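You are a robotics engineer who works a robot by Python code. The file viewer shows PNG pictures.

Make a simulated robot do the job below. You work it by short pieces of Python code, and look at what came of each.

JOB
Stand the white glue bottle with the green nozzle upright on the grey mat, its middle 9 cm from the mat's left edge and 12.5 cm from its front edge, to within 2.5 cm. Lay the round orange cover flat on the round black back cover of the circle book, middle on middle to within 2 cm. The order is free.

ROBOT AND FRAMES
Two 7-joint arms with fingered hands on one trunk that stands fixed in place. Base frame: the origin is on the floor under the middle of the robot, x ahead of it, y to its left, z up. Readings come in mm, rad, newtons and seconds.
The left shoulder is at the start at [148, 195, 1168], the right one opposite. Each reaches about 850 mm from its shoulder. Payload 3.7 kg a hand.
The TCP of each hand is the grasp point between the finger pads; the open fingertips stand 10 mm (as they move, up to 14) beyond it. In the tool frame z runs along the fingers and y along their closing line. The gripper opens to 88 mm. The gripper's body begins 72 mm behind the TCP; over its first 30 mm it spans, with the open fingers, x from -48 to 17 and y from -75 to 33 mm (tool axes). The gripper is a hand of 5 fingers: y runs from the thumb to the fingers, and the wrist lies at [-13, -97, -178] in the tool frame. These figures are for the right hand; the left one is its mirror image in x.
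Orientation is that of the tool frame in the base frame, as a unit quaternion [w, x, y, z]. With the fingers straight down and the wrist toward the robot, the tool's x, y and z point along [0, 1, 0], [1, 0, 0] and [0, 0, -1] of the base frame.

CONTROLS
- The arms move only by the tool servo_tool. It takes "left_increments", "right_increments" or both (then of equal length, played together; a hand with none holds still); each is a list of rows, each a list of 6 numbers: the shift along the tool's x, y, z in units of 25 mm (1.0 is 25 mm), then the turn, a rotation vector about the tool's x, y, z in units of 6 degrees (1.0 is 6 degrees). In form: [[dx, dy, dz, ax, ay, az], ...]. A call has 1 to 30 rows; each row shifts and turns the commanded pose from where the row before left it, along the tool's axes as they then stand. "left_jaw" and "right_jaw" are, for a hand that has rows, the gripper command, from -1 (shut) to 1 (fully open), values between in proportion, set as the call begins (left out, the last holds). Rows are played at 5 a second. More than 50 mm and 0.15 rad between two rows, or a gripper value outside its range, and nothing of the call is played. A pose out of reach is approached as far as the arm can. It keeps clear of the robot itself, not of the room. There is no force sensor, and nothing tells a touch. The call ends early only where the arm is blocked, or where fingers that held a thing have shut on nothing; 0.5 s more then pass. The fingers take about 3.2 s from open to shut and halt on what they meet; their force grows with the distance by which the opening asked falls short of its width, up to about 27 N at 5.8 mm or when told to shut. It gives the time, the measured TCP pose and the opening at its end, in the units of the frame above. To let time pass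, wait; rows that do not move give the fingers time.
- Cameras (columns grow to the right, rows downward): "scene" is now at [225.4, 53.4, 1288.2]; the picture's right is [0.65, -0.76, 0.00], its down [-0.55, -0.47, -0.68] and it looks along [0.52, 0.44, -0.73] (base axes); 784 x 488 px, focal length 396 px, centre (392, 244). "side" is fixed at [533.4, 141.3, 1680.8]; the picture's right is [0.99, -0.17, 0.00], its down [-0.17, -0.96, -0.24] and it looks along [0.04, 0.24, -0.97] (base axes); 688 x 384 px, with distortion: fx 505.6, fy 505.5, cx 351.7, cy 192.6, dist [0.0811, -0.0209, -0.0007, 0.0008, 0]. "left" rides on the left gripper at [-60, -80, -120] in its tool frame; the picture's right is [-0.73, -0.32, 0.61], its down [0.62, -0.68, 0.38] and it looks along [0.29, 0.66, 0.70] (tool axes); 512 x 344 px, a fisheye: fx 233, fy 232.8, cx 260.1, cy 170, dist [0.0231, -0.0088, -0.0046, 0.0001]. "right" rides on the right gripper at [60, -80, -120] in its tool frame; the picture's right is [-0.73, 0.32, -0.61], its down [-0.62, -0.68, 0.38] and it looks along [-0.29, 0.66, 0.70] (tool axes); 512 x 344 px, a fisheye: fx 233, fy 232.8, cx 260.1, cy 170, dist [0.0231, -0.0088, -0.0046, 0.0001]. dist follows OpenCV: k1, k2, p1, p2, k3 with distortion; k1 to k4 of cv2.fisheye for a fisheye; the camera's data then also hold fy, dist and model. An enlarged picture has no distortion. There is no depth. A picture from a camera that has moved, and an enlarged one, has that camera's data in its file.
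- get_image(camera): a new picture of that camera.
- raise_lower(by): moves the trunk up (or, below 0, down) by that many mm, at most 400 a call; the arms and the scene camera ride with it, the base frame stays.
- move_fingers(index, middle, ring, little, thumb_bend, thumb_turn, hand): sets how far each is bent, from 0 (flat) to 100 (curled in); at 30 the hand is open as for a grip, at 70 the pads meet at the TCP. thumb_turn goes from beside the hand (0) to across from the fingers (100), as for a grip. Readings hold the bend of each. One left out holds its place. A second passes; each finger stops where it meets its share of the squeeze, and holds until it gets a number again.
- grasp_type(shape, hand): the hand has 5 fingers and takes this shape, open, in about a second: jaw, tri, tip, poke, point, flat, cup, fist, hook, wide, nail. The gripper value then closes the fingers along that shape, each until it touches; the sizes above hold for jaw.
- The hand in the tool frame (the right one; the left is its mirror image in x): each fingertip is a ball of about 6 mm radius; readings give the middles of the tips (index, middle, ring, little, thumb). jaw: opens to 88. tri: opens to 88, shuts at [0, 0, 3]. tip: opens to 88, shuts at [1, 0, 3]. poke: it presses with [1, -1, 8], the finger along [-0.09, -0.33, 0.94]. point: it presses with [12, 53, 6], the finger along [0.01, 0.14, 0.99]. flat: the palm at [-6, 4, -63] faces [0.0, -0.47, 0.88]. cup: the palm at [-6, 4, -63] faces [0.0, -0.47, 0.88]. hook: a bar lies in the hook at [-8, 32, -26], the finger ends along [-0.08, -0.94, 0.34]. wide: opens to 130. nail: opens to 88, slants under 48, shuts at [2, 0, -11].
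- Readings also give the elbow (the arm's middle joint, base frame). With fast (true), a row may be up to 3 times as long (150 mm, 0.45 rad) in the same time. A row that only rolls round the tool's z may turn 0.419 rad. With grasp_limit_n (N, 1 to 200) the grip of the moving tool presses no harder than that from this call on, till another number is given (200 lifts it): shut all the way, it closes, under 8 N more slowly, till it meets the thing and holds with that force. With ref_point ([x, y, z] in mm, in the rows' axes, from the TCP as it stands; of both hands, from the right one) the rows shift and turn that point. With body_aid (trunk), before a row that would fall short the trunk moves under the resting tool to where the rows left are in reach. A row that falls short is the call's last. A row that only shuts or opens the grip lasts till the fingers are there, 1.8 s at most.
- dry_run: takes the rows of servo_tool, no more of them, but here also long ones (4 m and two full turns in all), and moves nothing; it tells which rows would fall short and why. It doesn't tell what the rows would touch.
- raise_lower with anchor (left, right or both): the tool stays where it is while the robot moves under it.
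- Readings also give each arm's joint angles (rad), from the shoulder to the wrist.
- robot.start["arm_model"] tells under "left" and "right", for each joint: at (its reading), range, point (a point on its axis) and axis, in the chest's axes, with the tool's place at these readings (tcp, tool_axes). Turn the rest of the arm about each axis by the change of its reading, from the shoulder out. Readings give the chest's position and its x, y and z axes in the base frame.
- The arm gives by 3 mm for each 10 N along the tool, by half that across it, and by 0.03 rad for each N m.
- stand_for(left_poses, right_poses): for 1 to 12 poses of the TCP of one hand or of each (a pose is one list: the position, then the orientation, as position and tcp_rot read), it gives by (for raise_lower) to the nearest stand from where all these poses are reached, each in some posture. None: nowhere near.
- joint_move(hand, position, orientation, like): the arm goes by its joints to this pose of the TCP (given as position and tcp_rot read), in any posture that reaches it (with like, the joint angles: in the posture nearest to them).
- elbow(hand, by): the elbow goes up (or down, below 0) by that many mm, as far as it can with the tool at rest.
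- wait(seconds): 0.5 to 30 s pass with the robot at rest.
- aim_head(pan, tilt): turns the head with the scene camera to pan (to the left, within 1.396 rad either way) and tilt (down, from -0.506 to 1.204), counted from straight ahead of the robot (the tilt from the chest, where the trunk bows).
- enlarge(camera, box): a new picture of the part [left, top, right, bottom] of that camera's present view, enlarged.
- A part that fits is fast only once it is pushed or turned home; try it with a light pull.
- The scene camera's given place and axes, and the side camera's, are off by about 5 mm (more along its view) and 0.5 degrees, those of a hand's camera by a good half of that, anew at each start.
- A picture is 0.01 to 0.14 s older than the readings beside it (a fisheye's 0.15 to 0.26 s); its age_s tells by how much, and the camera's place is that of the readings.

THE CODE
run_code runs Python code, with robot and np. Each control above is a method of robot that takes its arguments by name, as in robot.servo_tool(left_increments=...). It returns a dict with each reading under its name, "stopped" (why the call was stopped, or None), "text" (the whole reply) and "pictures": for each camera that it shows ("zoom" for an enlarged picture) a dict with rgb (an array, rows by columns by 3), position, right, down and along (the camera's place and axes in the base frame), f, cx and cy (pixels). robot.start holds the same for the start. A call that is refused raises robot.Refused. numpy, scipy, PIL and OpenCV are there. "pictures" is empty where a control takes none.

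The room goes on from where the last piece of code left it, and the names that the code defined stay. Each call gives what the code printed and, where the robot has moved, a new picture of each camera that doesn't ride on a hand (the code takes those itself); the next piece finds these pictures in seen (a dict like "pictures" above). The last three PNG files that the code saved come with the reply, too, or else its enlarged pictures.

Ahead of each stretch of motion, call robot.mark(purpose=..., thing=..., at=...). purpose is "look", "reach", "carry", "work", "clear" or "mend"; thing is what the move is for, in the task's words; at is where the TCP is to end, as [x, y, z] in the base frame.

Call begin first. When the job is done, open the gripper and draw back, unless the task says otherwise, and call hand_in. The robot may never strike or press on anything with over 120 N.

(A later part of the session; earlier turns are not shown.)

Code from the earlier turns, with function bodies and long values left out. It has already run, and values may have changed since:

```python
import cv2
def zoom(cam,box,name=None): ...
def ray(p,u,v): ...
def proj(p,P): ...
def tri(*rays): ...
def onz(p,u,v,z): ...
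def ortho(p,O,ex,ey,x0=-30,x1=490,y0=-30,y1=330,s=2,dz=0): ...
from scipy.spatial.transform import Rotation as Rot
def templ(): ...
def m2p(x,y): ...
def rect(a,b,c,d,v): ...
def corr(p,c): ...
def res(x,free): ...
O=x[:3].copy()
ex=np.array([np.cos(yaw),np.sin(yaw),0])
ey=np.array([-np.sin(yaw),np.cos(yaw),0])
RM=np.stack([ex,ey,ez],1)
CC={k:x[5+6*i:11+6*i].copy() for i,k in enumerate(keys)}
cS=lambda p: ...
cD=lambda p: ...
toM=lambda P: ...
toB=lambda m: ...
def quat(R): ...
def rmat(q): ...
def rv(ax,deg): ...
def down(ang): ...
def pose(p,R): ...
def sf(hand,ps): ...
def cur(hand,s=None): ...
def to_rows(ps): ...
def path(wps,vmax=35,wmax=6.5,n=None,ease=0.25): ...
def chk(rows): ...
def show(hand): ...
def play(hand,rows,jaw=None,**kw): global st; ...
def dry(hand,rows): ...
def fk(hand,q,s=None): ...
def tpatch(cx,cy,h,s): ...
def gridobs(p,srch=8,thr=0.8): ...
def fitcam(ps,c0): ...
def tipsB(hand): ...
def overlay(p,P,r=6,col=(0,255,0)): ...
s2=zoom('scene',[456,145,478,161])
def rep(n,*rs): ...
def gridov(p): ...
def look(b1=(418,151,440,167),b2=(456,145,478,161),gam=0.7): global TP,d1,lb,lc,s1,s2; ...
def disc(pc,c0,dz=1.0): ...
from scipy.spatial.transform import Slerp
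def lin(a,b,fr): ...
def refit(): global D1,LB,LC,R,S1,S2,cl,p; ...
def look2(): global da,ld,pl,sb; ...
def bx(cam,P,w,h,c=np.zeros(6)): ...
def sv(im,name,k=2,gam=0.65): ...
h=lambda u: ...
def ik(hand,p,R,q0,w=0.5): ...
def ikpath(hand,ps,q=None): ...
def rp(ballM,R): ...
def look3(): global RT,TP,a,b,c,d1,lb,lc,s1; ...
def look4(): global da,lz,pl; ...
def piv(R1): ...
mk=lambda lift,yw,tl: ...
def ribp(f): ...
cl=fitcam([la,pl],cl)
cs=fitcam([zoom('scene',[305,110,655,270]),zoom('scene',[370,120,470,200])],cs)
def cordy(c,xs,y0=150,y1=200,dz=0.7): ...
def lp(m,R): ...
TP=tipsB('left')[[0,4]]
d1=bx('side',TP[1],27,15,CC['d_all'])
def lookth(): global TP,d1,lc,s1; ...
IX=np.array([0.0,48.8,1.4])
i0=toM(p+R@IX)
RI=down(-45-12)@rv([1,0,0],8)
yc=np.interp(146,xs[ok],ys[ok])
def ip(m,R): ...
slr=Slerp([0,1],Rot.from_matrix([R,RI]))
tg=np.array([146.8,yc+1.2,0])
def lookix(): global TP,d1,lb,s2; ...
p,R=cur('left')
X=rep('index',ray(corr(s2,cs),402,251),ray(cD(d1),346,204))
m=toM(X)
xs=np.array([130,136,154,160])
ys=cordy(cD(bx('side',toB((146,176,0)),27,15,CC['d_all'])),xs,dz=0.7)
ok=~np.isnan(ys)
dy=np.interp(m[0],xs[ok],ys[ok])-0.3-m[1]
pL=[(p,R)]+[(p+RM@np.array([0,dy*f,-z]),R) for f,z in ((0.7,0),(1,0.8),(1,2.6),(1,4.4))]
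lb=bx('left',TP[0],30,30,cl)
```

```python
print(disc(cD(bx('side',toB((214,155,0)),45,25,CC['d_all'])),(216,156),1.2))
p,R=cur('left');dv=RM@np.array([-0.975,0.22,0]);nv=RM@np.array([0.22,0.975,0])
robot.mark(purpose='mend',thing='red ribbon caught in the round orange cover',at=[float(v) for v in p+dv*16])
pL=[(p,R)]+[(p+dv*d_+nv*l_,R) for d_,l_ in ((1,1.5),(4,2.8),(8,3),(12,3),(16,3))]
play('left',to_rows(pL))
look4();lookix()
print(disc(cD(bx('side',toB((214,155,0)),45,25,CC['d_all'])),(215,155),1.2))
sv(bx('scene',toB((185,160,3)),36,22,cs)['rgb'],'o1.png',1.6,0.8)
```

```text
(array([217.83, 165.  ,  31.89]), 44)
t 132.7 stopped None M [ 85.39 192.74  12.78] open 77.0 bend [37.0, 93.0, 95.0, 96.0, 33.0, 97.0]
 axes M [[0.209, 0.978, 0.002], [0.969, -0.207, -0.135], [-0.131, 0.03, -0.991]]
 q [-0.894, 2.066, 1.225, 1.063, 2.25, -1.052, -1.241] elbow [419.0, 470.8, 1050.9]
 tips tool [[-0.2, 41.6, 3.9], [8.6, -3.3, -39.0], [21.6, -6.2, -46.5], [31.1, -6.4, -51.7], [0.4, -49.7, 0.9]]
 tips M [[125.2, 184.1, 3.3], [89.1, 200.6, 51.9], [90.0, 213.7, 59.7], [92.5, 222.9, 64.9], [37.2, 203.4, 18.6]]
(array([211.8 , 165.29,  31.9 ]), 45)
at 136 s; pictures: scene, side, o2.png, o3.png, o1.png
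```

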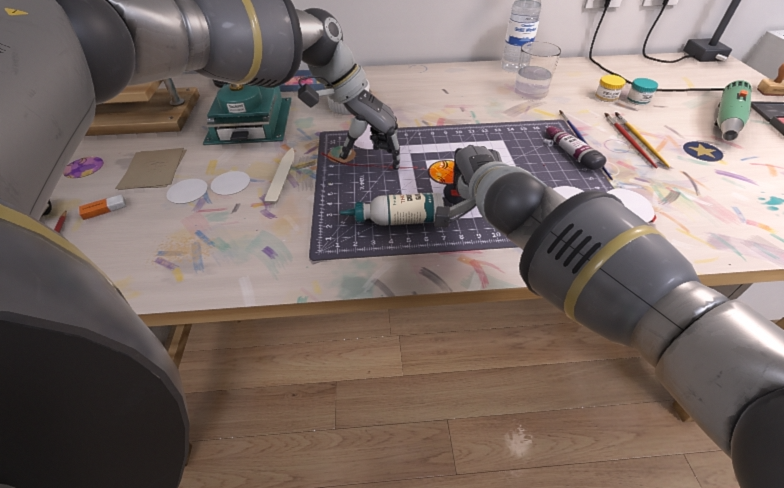

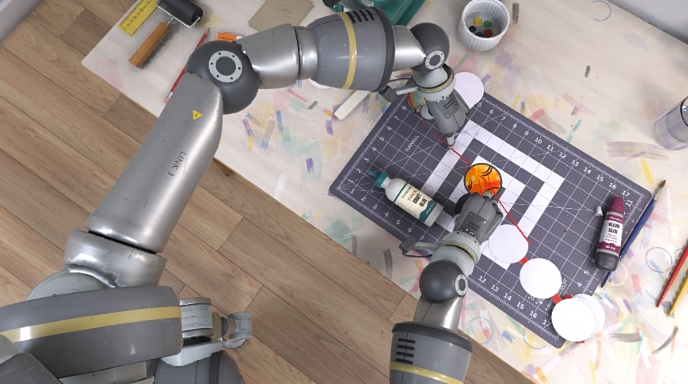

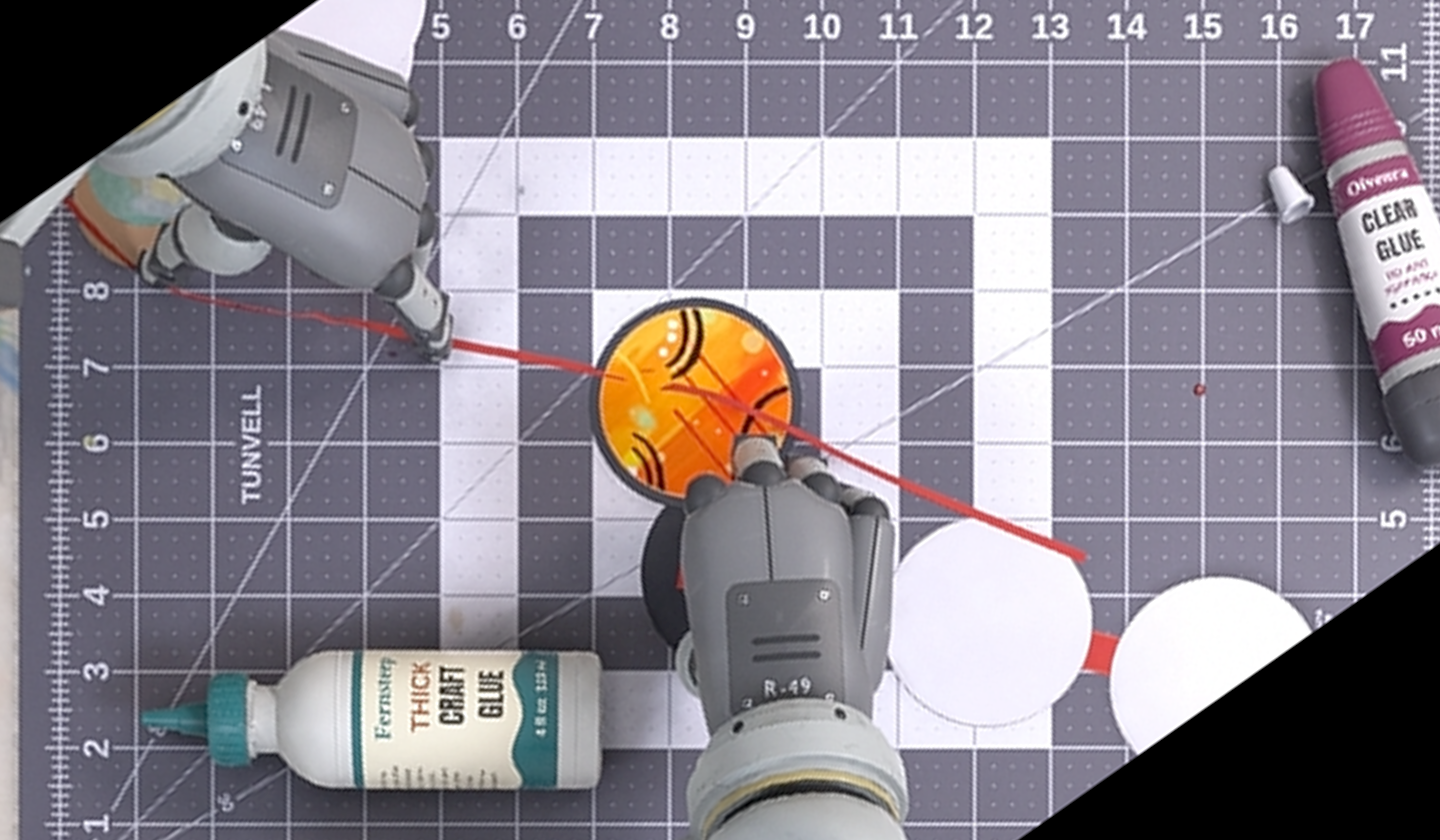

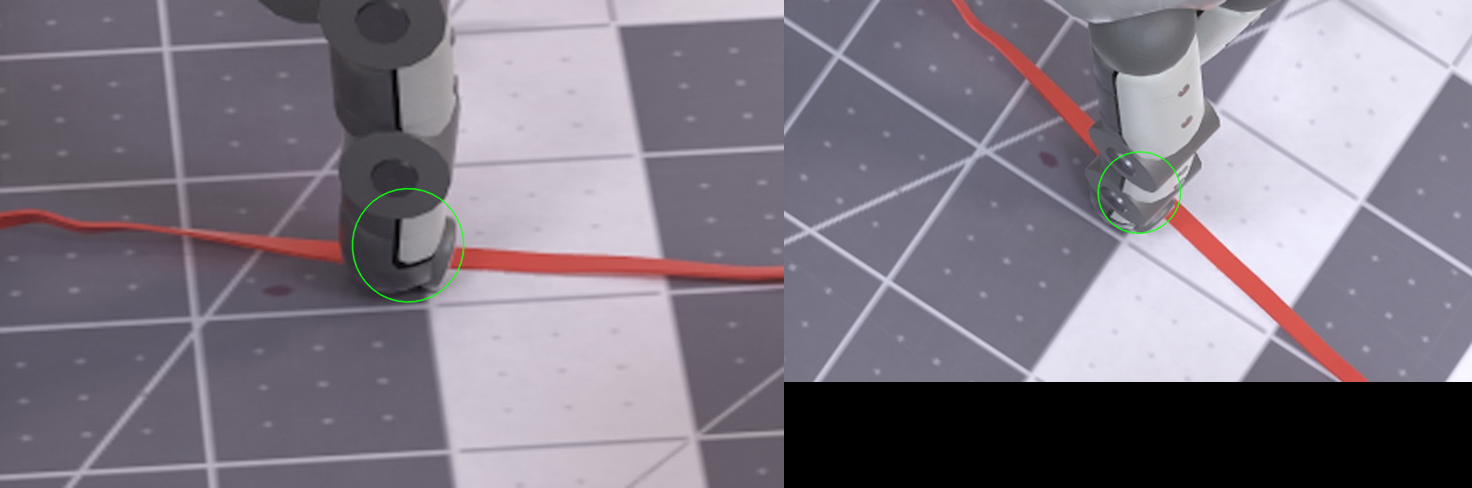

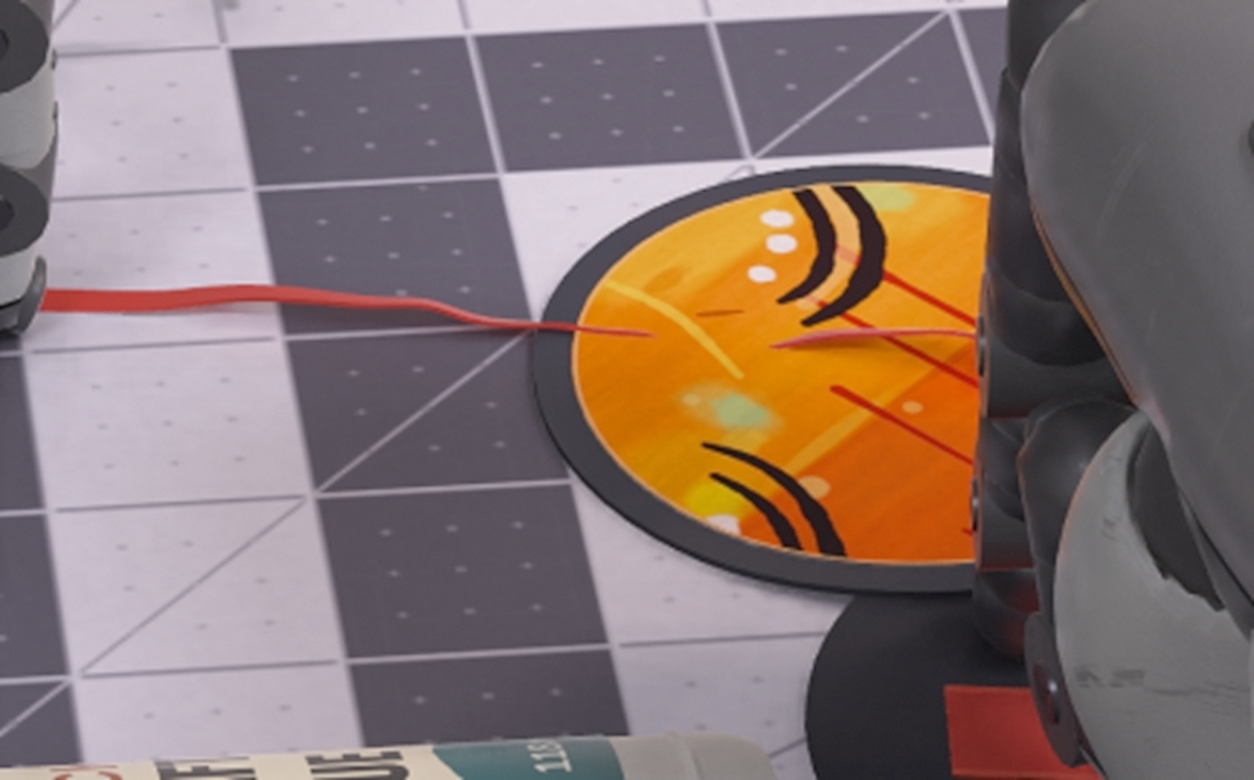

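```python
st=robot.wait(seconds=0.5);show('right');show('left')
print(disc(cD(bx('side',toB((214,160,0)),45,25,CC['d_all'])),(212,165),1.2))
PK=np.array([1.8,-0.5,2.0])
q,Q=cur('right');b0=toM(q+Q@PK)
for az,b,y_ in ((47.5,30.3,146),(47.5,32,152),(45,33,156)):
    Qs=down(az)@rv([1,0,0],-b)
    pR=[(q,Q),rp(b0+[-2,4,6],Q),rp((208,y_,12),Qs),rp((208,y_,4.6),Qs),rp((225,y_,4.6),Qs),rp((243,y_-3,4.6),Qs)]
    print(az,b,y_,robot.dry_run(right_increments=to_rows(pR))['text'].split('\n')[0])
```

```text
t 138.1 stopped None M [219.68 122.95   5.88] open 0.0 bend [71.0, 93.0, 95.0, 96.0, 100.0, 100.0]
 axes M [[-0.998, -0.055, 0.004], [-0.046, 0.861, 0.507], [-0.031, 0.506, -0.862]]
 q [1.827, -0.209, -1.529, 0.902, -2.796, 0.374, -2.234] elbow [525.9, -95.7, 932.2]
 tips tool [[2.1, 0.3, 2.9], [-7.0, -3.3, -38.8], [-21.1, -6.1, -45.8], [-31.4, -7.1, -52.0], [5.2, -2.3, -35.4]]
 tips M [[217.5, 124.6, 3.5], [228.0, 100.9, 37.6], [242.5, 95.7, 42.2], [253.0, 92.3, 47.0], [215.7, 102.8, 35.3]]
t 138.1 stopped None M [ 83.69 192.6   12.08] open 76.5 bend [36.0, 93.0, 95.0, 96.0, 34.0, 97.0]
 axes M [[0.206, 0.978, 0.002], [0.97, -0.204, -0.133], [-0.129, 0.029, -0.991]]
 q [-0.894, 2.065, 1.225, 1.063, 2.248, -1.052, -1.241] elbow [416.9, 476.7, 1050.2]
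 tips tool [[-1.4, 43.1, 4.0], [8.6, -3.3, -39.0], [21.6, -6.2, -46.5], [31.1, -6.4, -51.7], [0.4, -49.7, 0.9]]
 tips M [[124.7, 182.5, 2.4], [87.3, 200.5, 51.2], [88.2, 213.6, 59.0], [90.6, 222.8, 64.2], [35.5, 203.2, 17.8]]
(array([211.79, 165.27,  31.88]), 84)
47.5 30.3 146 every row is in reach
47.5 32 152 every row is in reach
45 33 156 every row is in reach
at 139 s; pictures: scene, side, 521_zoom.png
```

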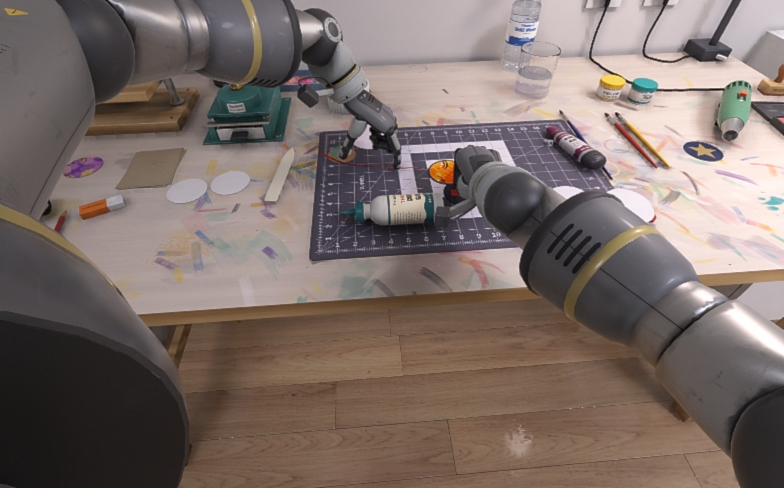

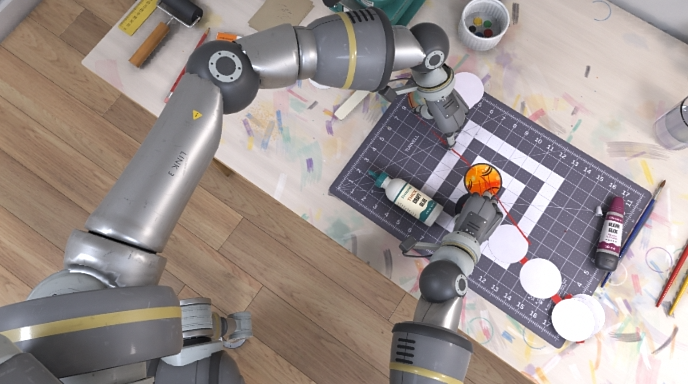

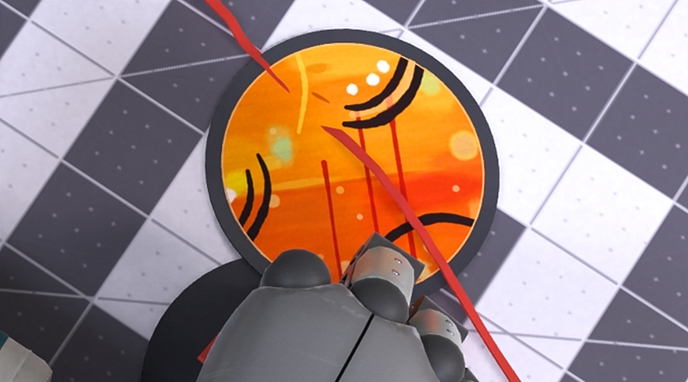

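```python
q,Q=cur('right');b0=toM(q+Q@PK);Qs=down(48.5)@rv([1,0,0],-31);sq=Slerp([0,1],Rot.from_matrix([Q,Qs]))
tg=np.array([213.5,155,0]);pR=[(q,Q)]
for f,z in ((0.0,8),(0.15,12),(0.5,13),(0.85,12),(1,9),(1,6.3),(1,4.5)):
    m=b0+(tg-b0)*f;m[2]=z;pR.append(rp(m,sq(f).as_matrix()))
sl_=[rp(tg+np.array([25,-5,0])*f+[0,0,4.3],Qs) for f in (0.08,0.25,0.45,0.65,0.85,1)]
t=robot.dry_run(right_increments=to_rows(pR+sl_))['text'];print(t)
if t.startswith('every'):
    robot.mark(purpose='mend',thing='round orange cover',at=[float(v) for v in sl_[-1][0]])
    play('right',to_rows(pR+sl_[:3]))
    look4();lookix()
    print(disc(cD(bx('side',toB((222,160,0)),45,25,CC['d_all'])),(219,164),1.2))
    sv(bx('scene',toB((195,160,3)),36,22,cs)['rgb'],'o1.png',1.6,0.8)
```

```text
every row is in reach
right fingertips at the last pose, as now bent (base frame): [[816.0, 309.0, 769.0], [807.0, 286.0, 803.0], [814.0, 272.0, 808.0], [819.0, 263.0, 812.0], [800.0, 295.0, 800.0]]
t 143.4 stopped None M [226.04 150.53   7.38] open 0.0 bend [71.0, 93.0, 95.0, 96.0, 100.0, 100.0]
 axes M [[-0.998, -0.059, -0.004], [-0.053, 0.858, 0.511], [-0.027, 0.51, -0.86]]
 q [1.904, -0.361, -1.676, 0.583, -2.52, 0.19, -2.346] elbow [515.3, -47.6, 955.8]
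 tips tool [[2.0, 0.7, 3.8], [-7.0, -3.3, -38.8], [-21.1, -6.1, -45.8], [-31.4, -7.1, -52.0], [5.2, -2.3, -35.4]]
 tips M [[223.9, 153.0, 4.5], [234.2, 128.3, 39.1], [248.6, 123.2, 43.7], [259.1, 119.8, 48.6], [221.9, 130.2, 36.6]]
(array([214.15, 165.03,  31.67]), 56)
at 143 s; pictures: scene, side, o2.png, o3.png, o1.png
```

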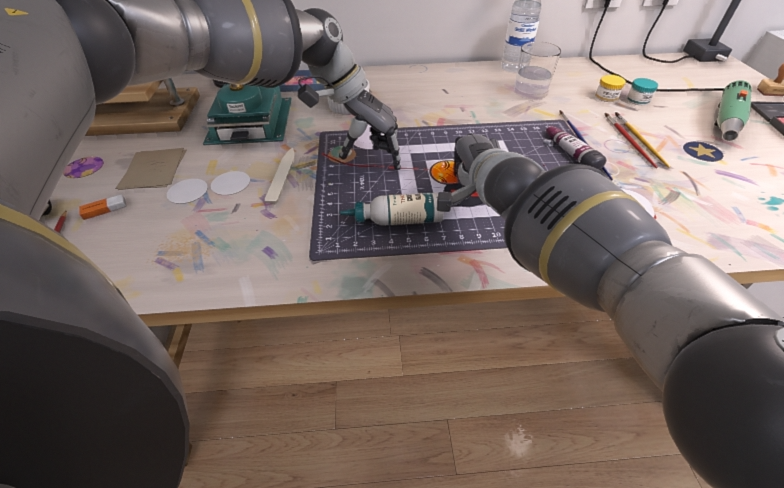

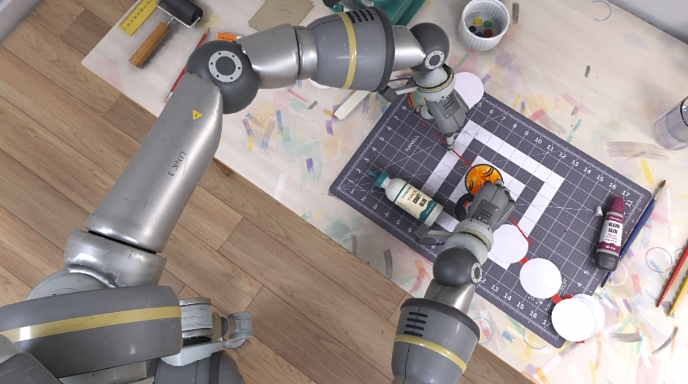

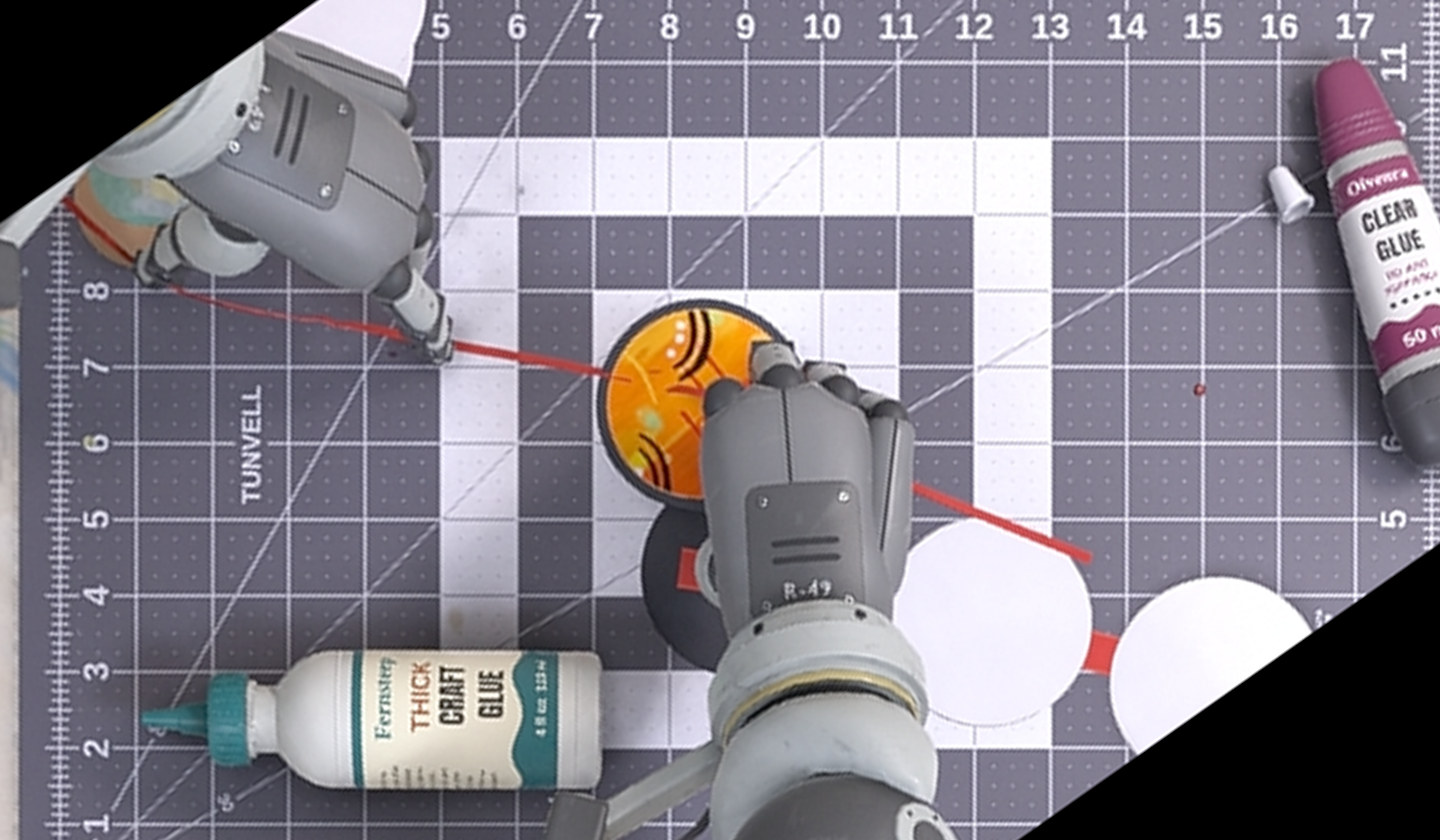

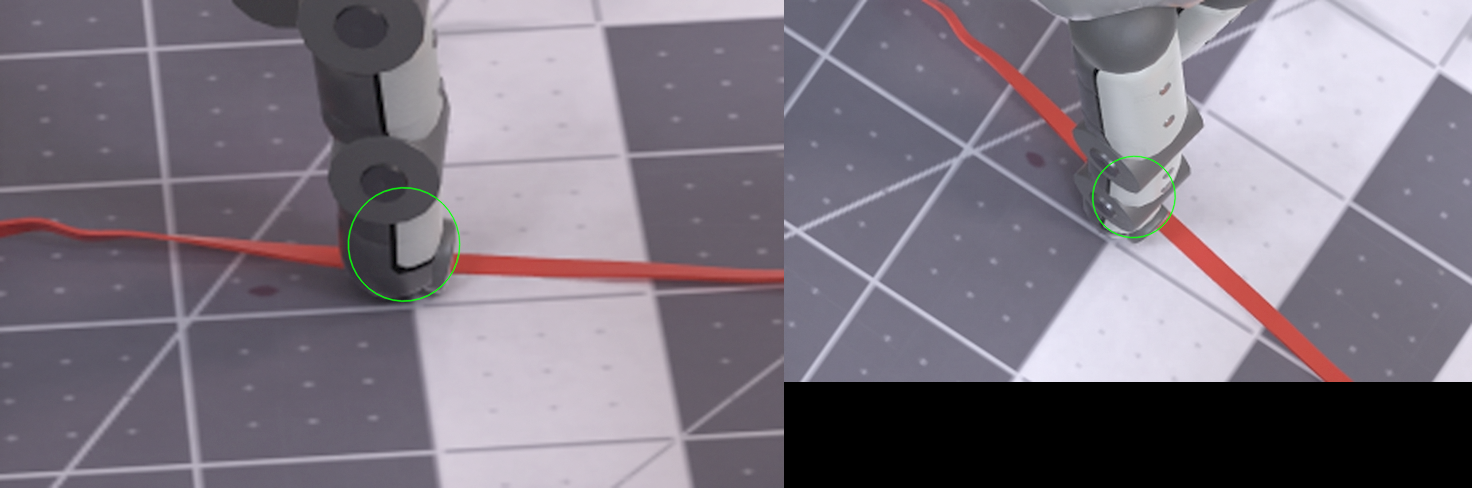

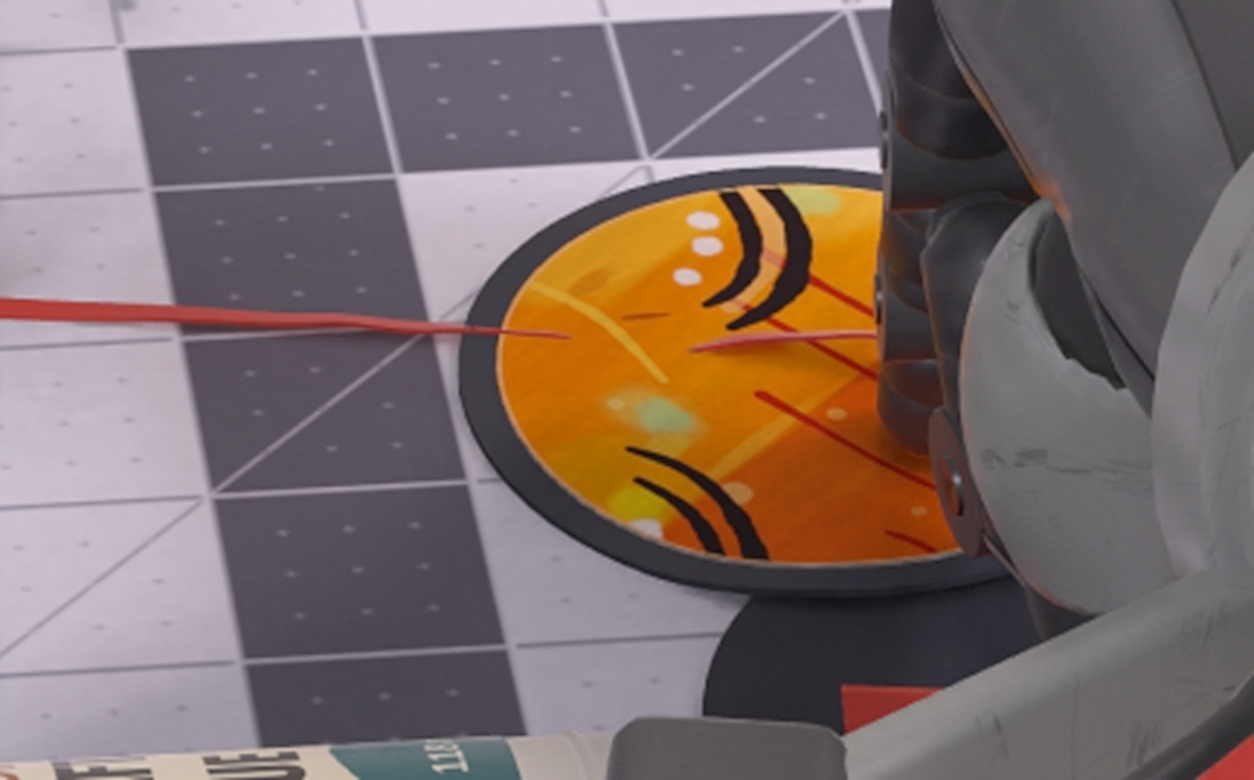

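```python
q,Q=cur('right');dv=RM@np.array([0.98,-0.2,0])
pR=[(q,Q)]+[(q+dv*d_+[0,0,-1.7],Q) for d_ in (0,2,5,8,11)]
play('right',to_rows(pR))
print(disc(cD(bx('side',toB((222,160,0)),45,25,CC['d_all'])),(218,164),1.2))
sv(bx('scene',toB((195,160,3)),36,22,cs)['rgb'],'o1.png',1.6,0.8)
lookix()
da=zoom('side',[390,90,610,280]);sv(ortho(cD(da),O,ex,ey,-20,460,20,300,3),'o2.png',1,0.8)
```

```text
t 144.9 stopped None M [237.07 147.85   4.88] open 0.0 bend [71.0, 93.0, 95.0, 96.0, 100.0, 100.0]
 axes M [[-0.998, -0.059, -0.004], [-0.053, 0.858, 0.511], [-0.027, 0.51, -0.86]]
 q [1.913, -0.339, -1.695, 0.593, -2.491, 0.176, -2.354] elbow [521.5, -57.0, 956.6]
 tips tool [[2.0, 0.7, 3.8], [-7.0, -3.3, -38.8], [-21.1, -6.1, -45.8], [-31.4, -7.1, -52.0], [5.2, -2.3, -35.4]]
 tips M [[234.9, 150.3, 2.0], [245.3, 125.6, 36.6], [259.7, 120.5, 41.2], [270.2, 117.1, 46.1], [232.9, 127.5, 34.1]]
(array([220.88, 161.41,  31.69]), 78)
at 147 s; pictures: scene, side, o1.png, o3.png, o2.png
```

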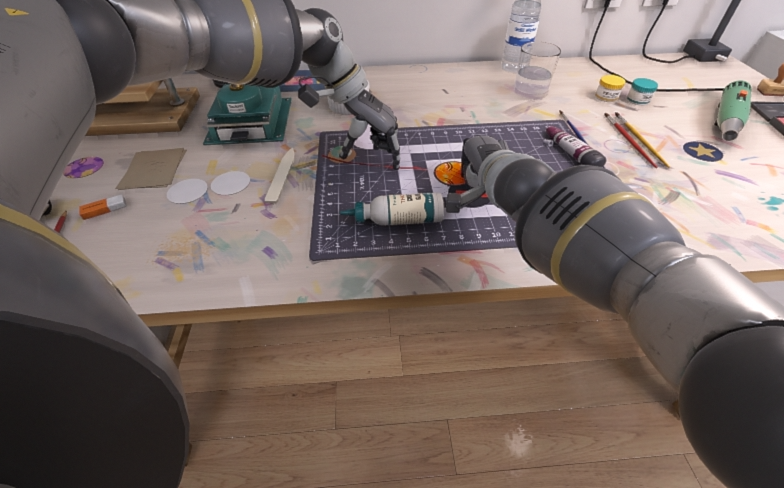

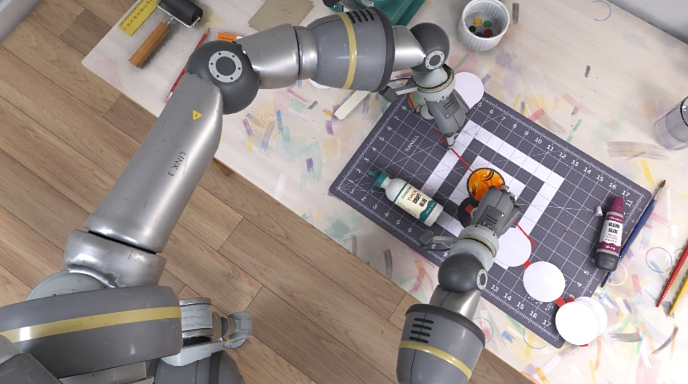

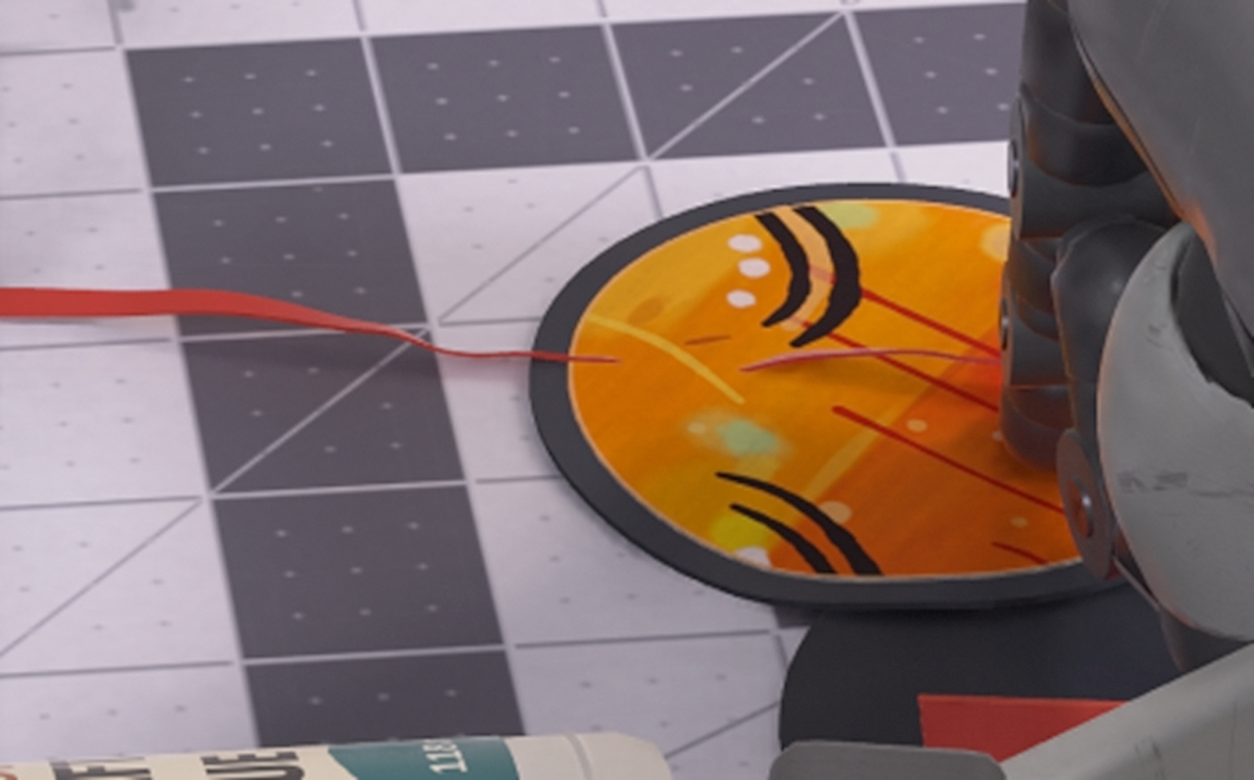

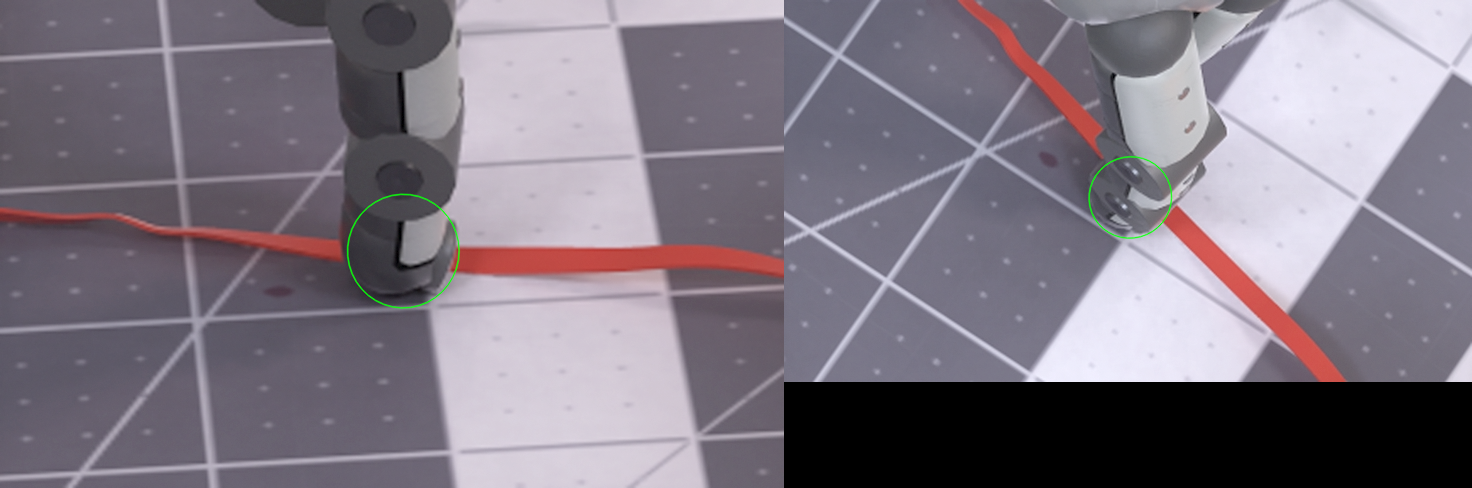

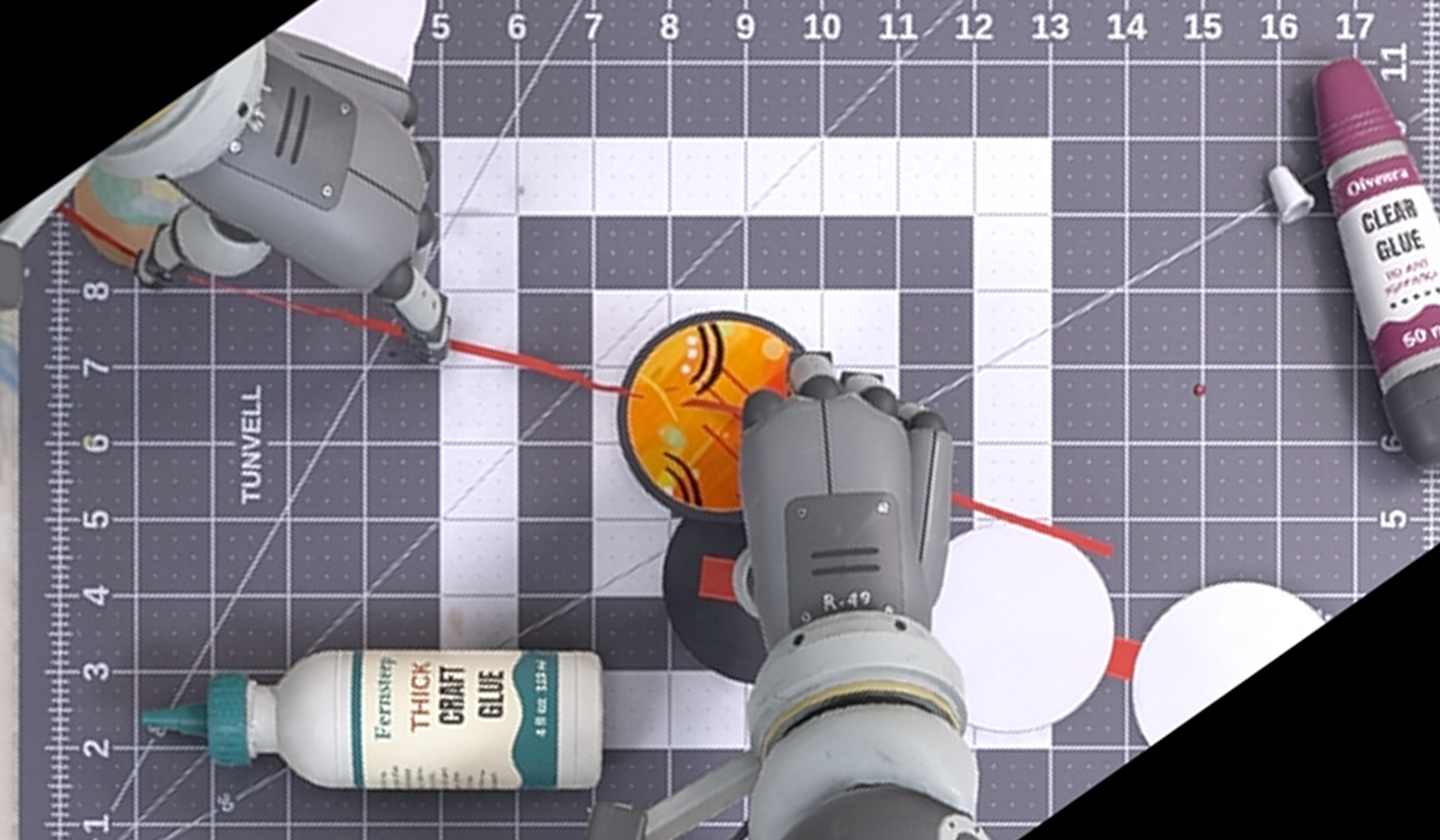

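```python
st=robot.wait(seconds=0.5)
p,R=cur('left');q,Q=cur('right');dv=RM@np.array([0.975,-0.22,0]);nv=RM@np.array([0.22,0.975,0])
pL=[(p,R)]+[(p-dv*d_+nv*l_+[0,0,-z],R) for d_,l_,z in ((0.5,1.5,0.3),(2,3,0.8),(4,3,1),(6,3,1),(8,3,1),(10,3,1),(11,3,1))]
pR=[(q,Q)]+[(q+dv*d_,Q) for d_ in (0,0,2,5,8,11,13)]
robot.mark(purpose='mend',thing='red ribbon caught in the round orange cover',at=[float(v) for v in pL[-1][0]])
st=robot.servo_tool(left_increments=to_rows(pL),right_increments=to_rows(pR));show('left');show('right')
print(disc(cD(bx('side',toB((230,160,0)),45,25,CC['d_all'])),(230,159),1.2))
sv(bx('scene',toB((200,160,3)),36,22,cs)['rgb'],'o1.png',1.6,0.8)
lookix()
da=zoom('side',[390,90,610,280]);sv(ortho(cD(da),O,ex,ey,-20,460,20,300,3),'o2.png',1,0.8)
```

```text
t 152.4 stopped None M [ 74.71 196.63  13.38] open 76.3 bend [36.0, 93.0, 95.0, 96.0, 33.0, 97.0]
 axes M [[0.209, 0.978, 0.002], [0.969, -0.207, -0.133], [-0.129, 0.029, -0.991]]
 q [-0.899, 2.059, 1.229, 1.035, 2.26, -1.07, -1.272] elbow [412.7, 476.3, 1050.8]
 tips tool [[0.6, 42.0, 4.6], [8.6, -3.3, -39.0], [21.6, -6.2, -46.5], [31.1, -6.4, -51.7], [0.6, -50.6, 0.5]]
 tips M [[115.0, 188.7, 3.3], [78.4, 204.6, 52.5], [79.2, 217.7, 60.3], [81.7, 226.8, 65.5], [25.7, 207.7, 19.6]]
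t 152.4 stopped None M [250.29 146.5    4.78] open 0.0 bend [69.0, 93.0, 95.0, 96.0, 100.0, 100.0]
 axes M [[-0.998, -0.062, -0.002], [-0.054, 0.857, 0.512], [-0.03, 0.511, -0.859]]
 q [1.93, -0.321, -1.737, 0.592, -2.431, 0.148, -2.365] elbow [522.3, -60.9, 960.6]
 tips tool [[1.3, 1.9, 2.8], [-7.0, -3.3, -38.8], [-21.1, -6.1, -45.8], [-31.4, -7.1, -52.0], [5.2, -2.3, -35.4]]
 tips M [[248.8, 149.5, 3.3], [258.6, 124.3, 36.4], [273.0, 119.2, 41.0], [283.6, 115.8, 45.9], [246.3, 126.1, 34.0]]
(array([234.72, 161.99,  31.75]), 76)
at 154 s; pictures: scene, side, o1.png, o3.png, o2.png
```

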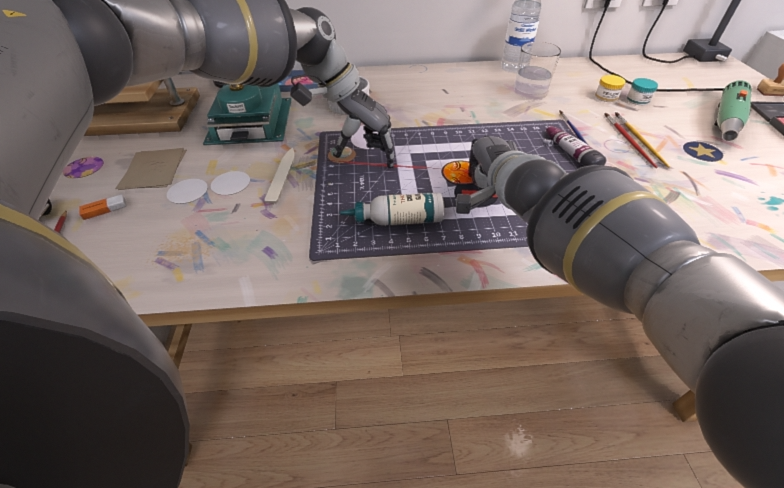

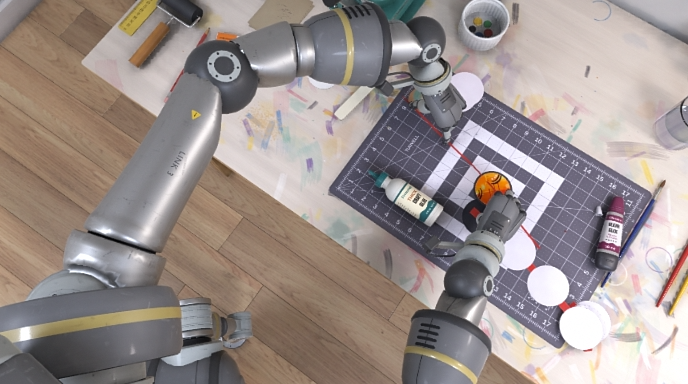

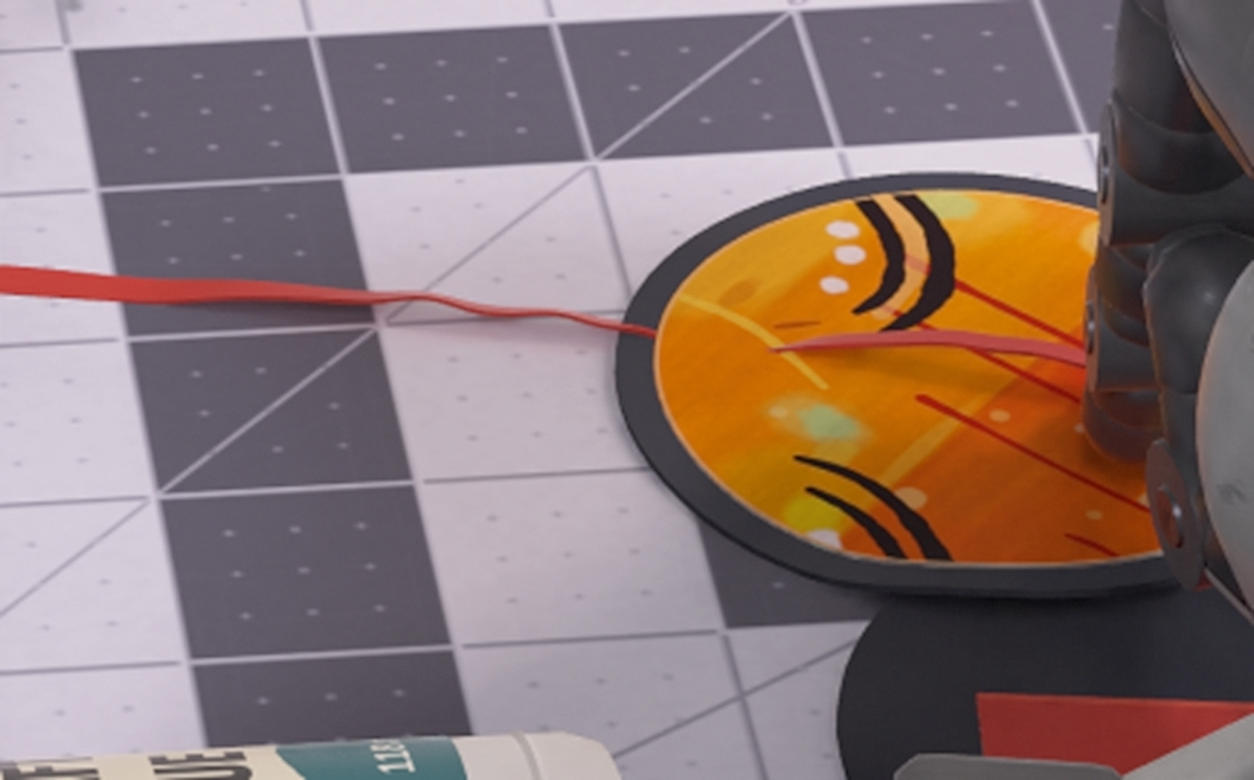

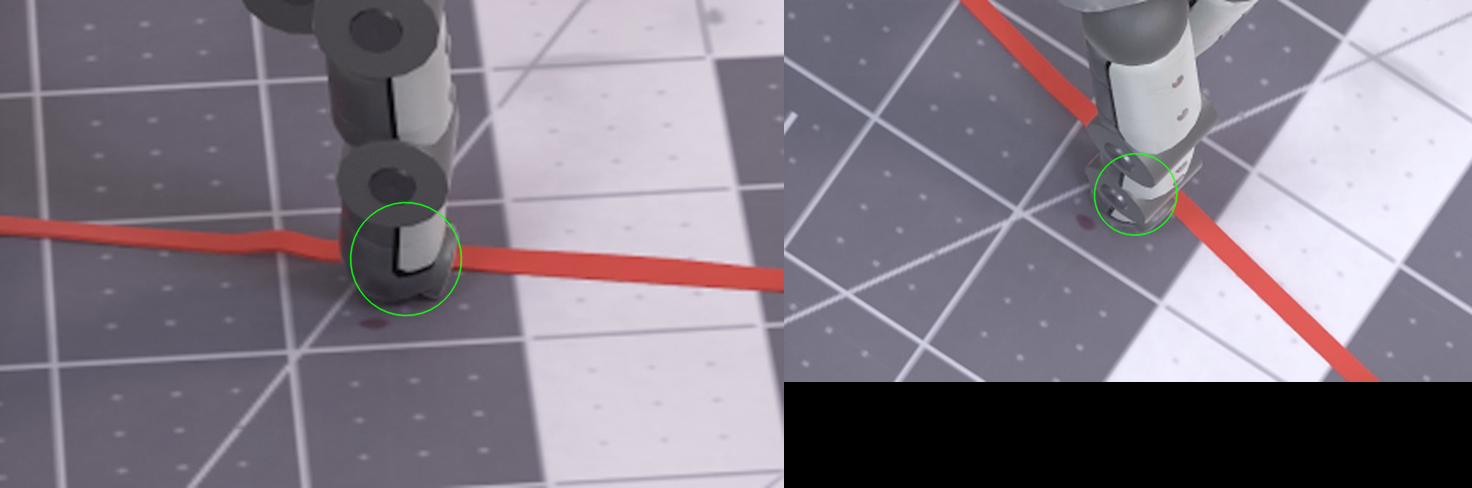

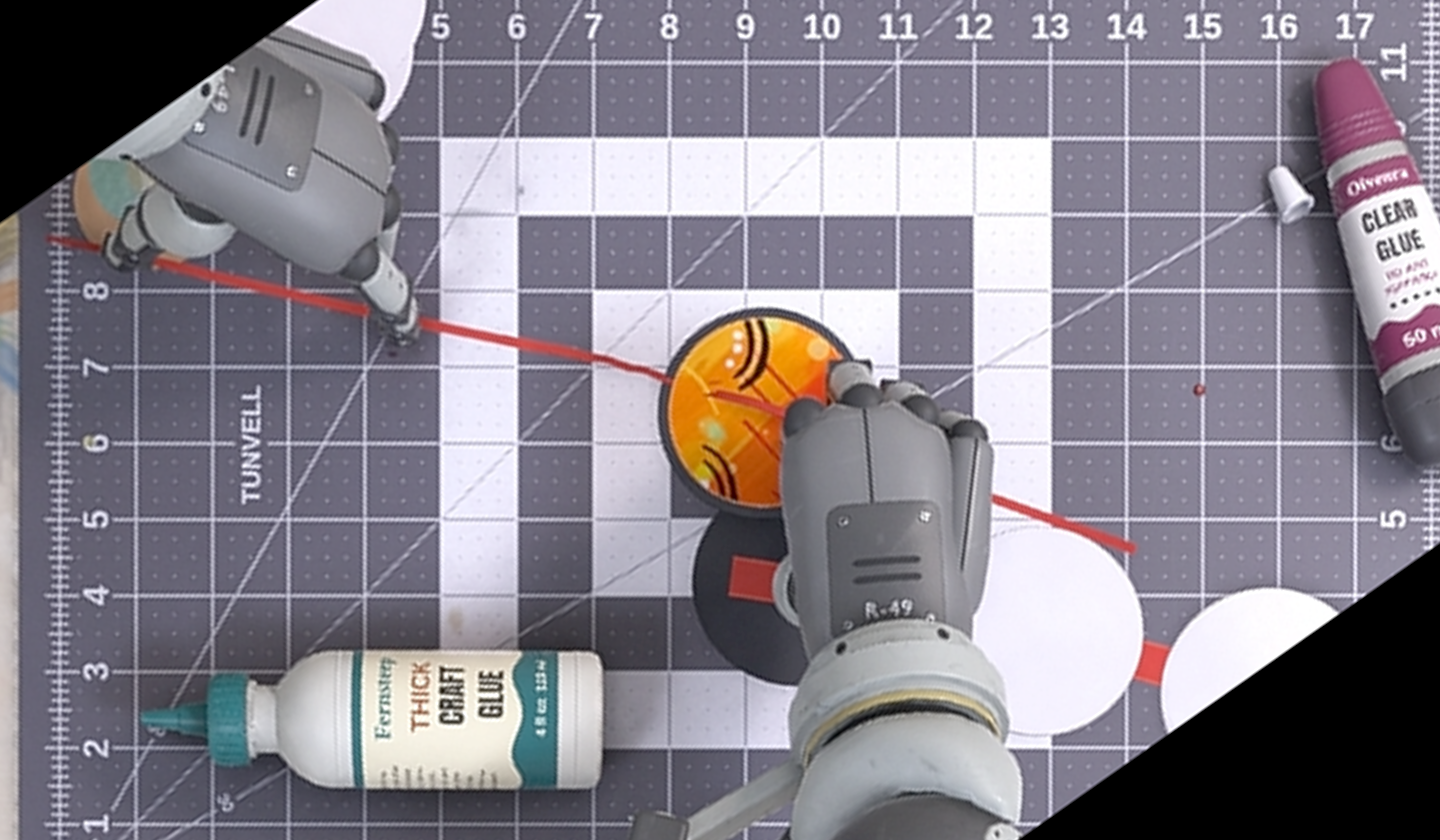

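```python
xs=np.array([134,140,146,160,166,172])
def cordat(x0):
    xs=np.array([-20,-15,-11,11,15,20])+x0
    ys=cordy(cD(bx('side',toB((x0,184,0)),27,15,CC['d_all'])),xs,165,205,dz=0.8);ok=~np.isnan(ys);print(ys)
    return np.interp(x0,xs[ok],ys[ok])
yc=cordat(152)
p,R=cur('left');i0=toM(p+R@IX);RI=down(-45-12)@rv([1,0,0],15)
slr=Slerp([0,1],Rot.from_matrix([R,RI]));tg=np.array([152.5,yc+1.3,0])
pL=[(p,R)]
for f,g,z in ((0.0,0.0,7),(0.1,0.25,13),(0.4,0.55,15),(0.75,0.85,15),(1,1,13),(1,1,9.5)):
    m=i0+(tg-i0)*f;m[2]=z;pL.append(ip(m,slr(g).as_matrix()))
robot.mark(purpose='mend',thing='red ribbon caught in the round orange cover',at=[float(v) for v in pL[-1][0]])
play('left',to_rows(pL))
lookix();print(cordat(152))
sv(bx('scene',toB((200,160,3)),36,22,cs)['rgb'],'o1.png',1.6,0.8)
```

```text
[189.92 188.92 188.1  183.97 183.29 182.27]
t 158.1 stopped None M [107.74 196.42  21.68] open 80.8 bend [31.0, 93.0, 95.0, 96.0, 34.0, 97.0]
 axes M [[0.207, 0.978, -0.001], [0.943, -0.199, -0.267], [-0.262, 0.054, -0.964]]
 q [-0.84, 2.183, 1.164, 0.995, 2.154, -1.108, -1.129] elbow [447.0, 449.3, 1057.2]
 tips tool [[0.0, 48.1, 2.4], [8.6, -3.3, -39.0], [21.6, -6.2, -46.5], [31.1, -6.4, -51.7], [0.0, -49.7, 1.4]]
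 tips M [[152.5, 187.0, 6.5], [116.6, 203.4, 60.1], [118.5, 216.3, 68.1], [121.6, 225.3, 73.2], [60.5, 206.4, 33.6]]
[189.94 188.88 187.98 183.91 183.17 182.07]
185.945
at 159 s; pictures: scene, side, o3.png, o1.png
```

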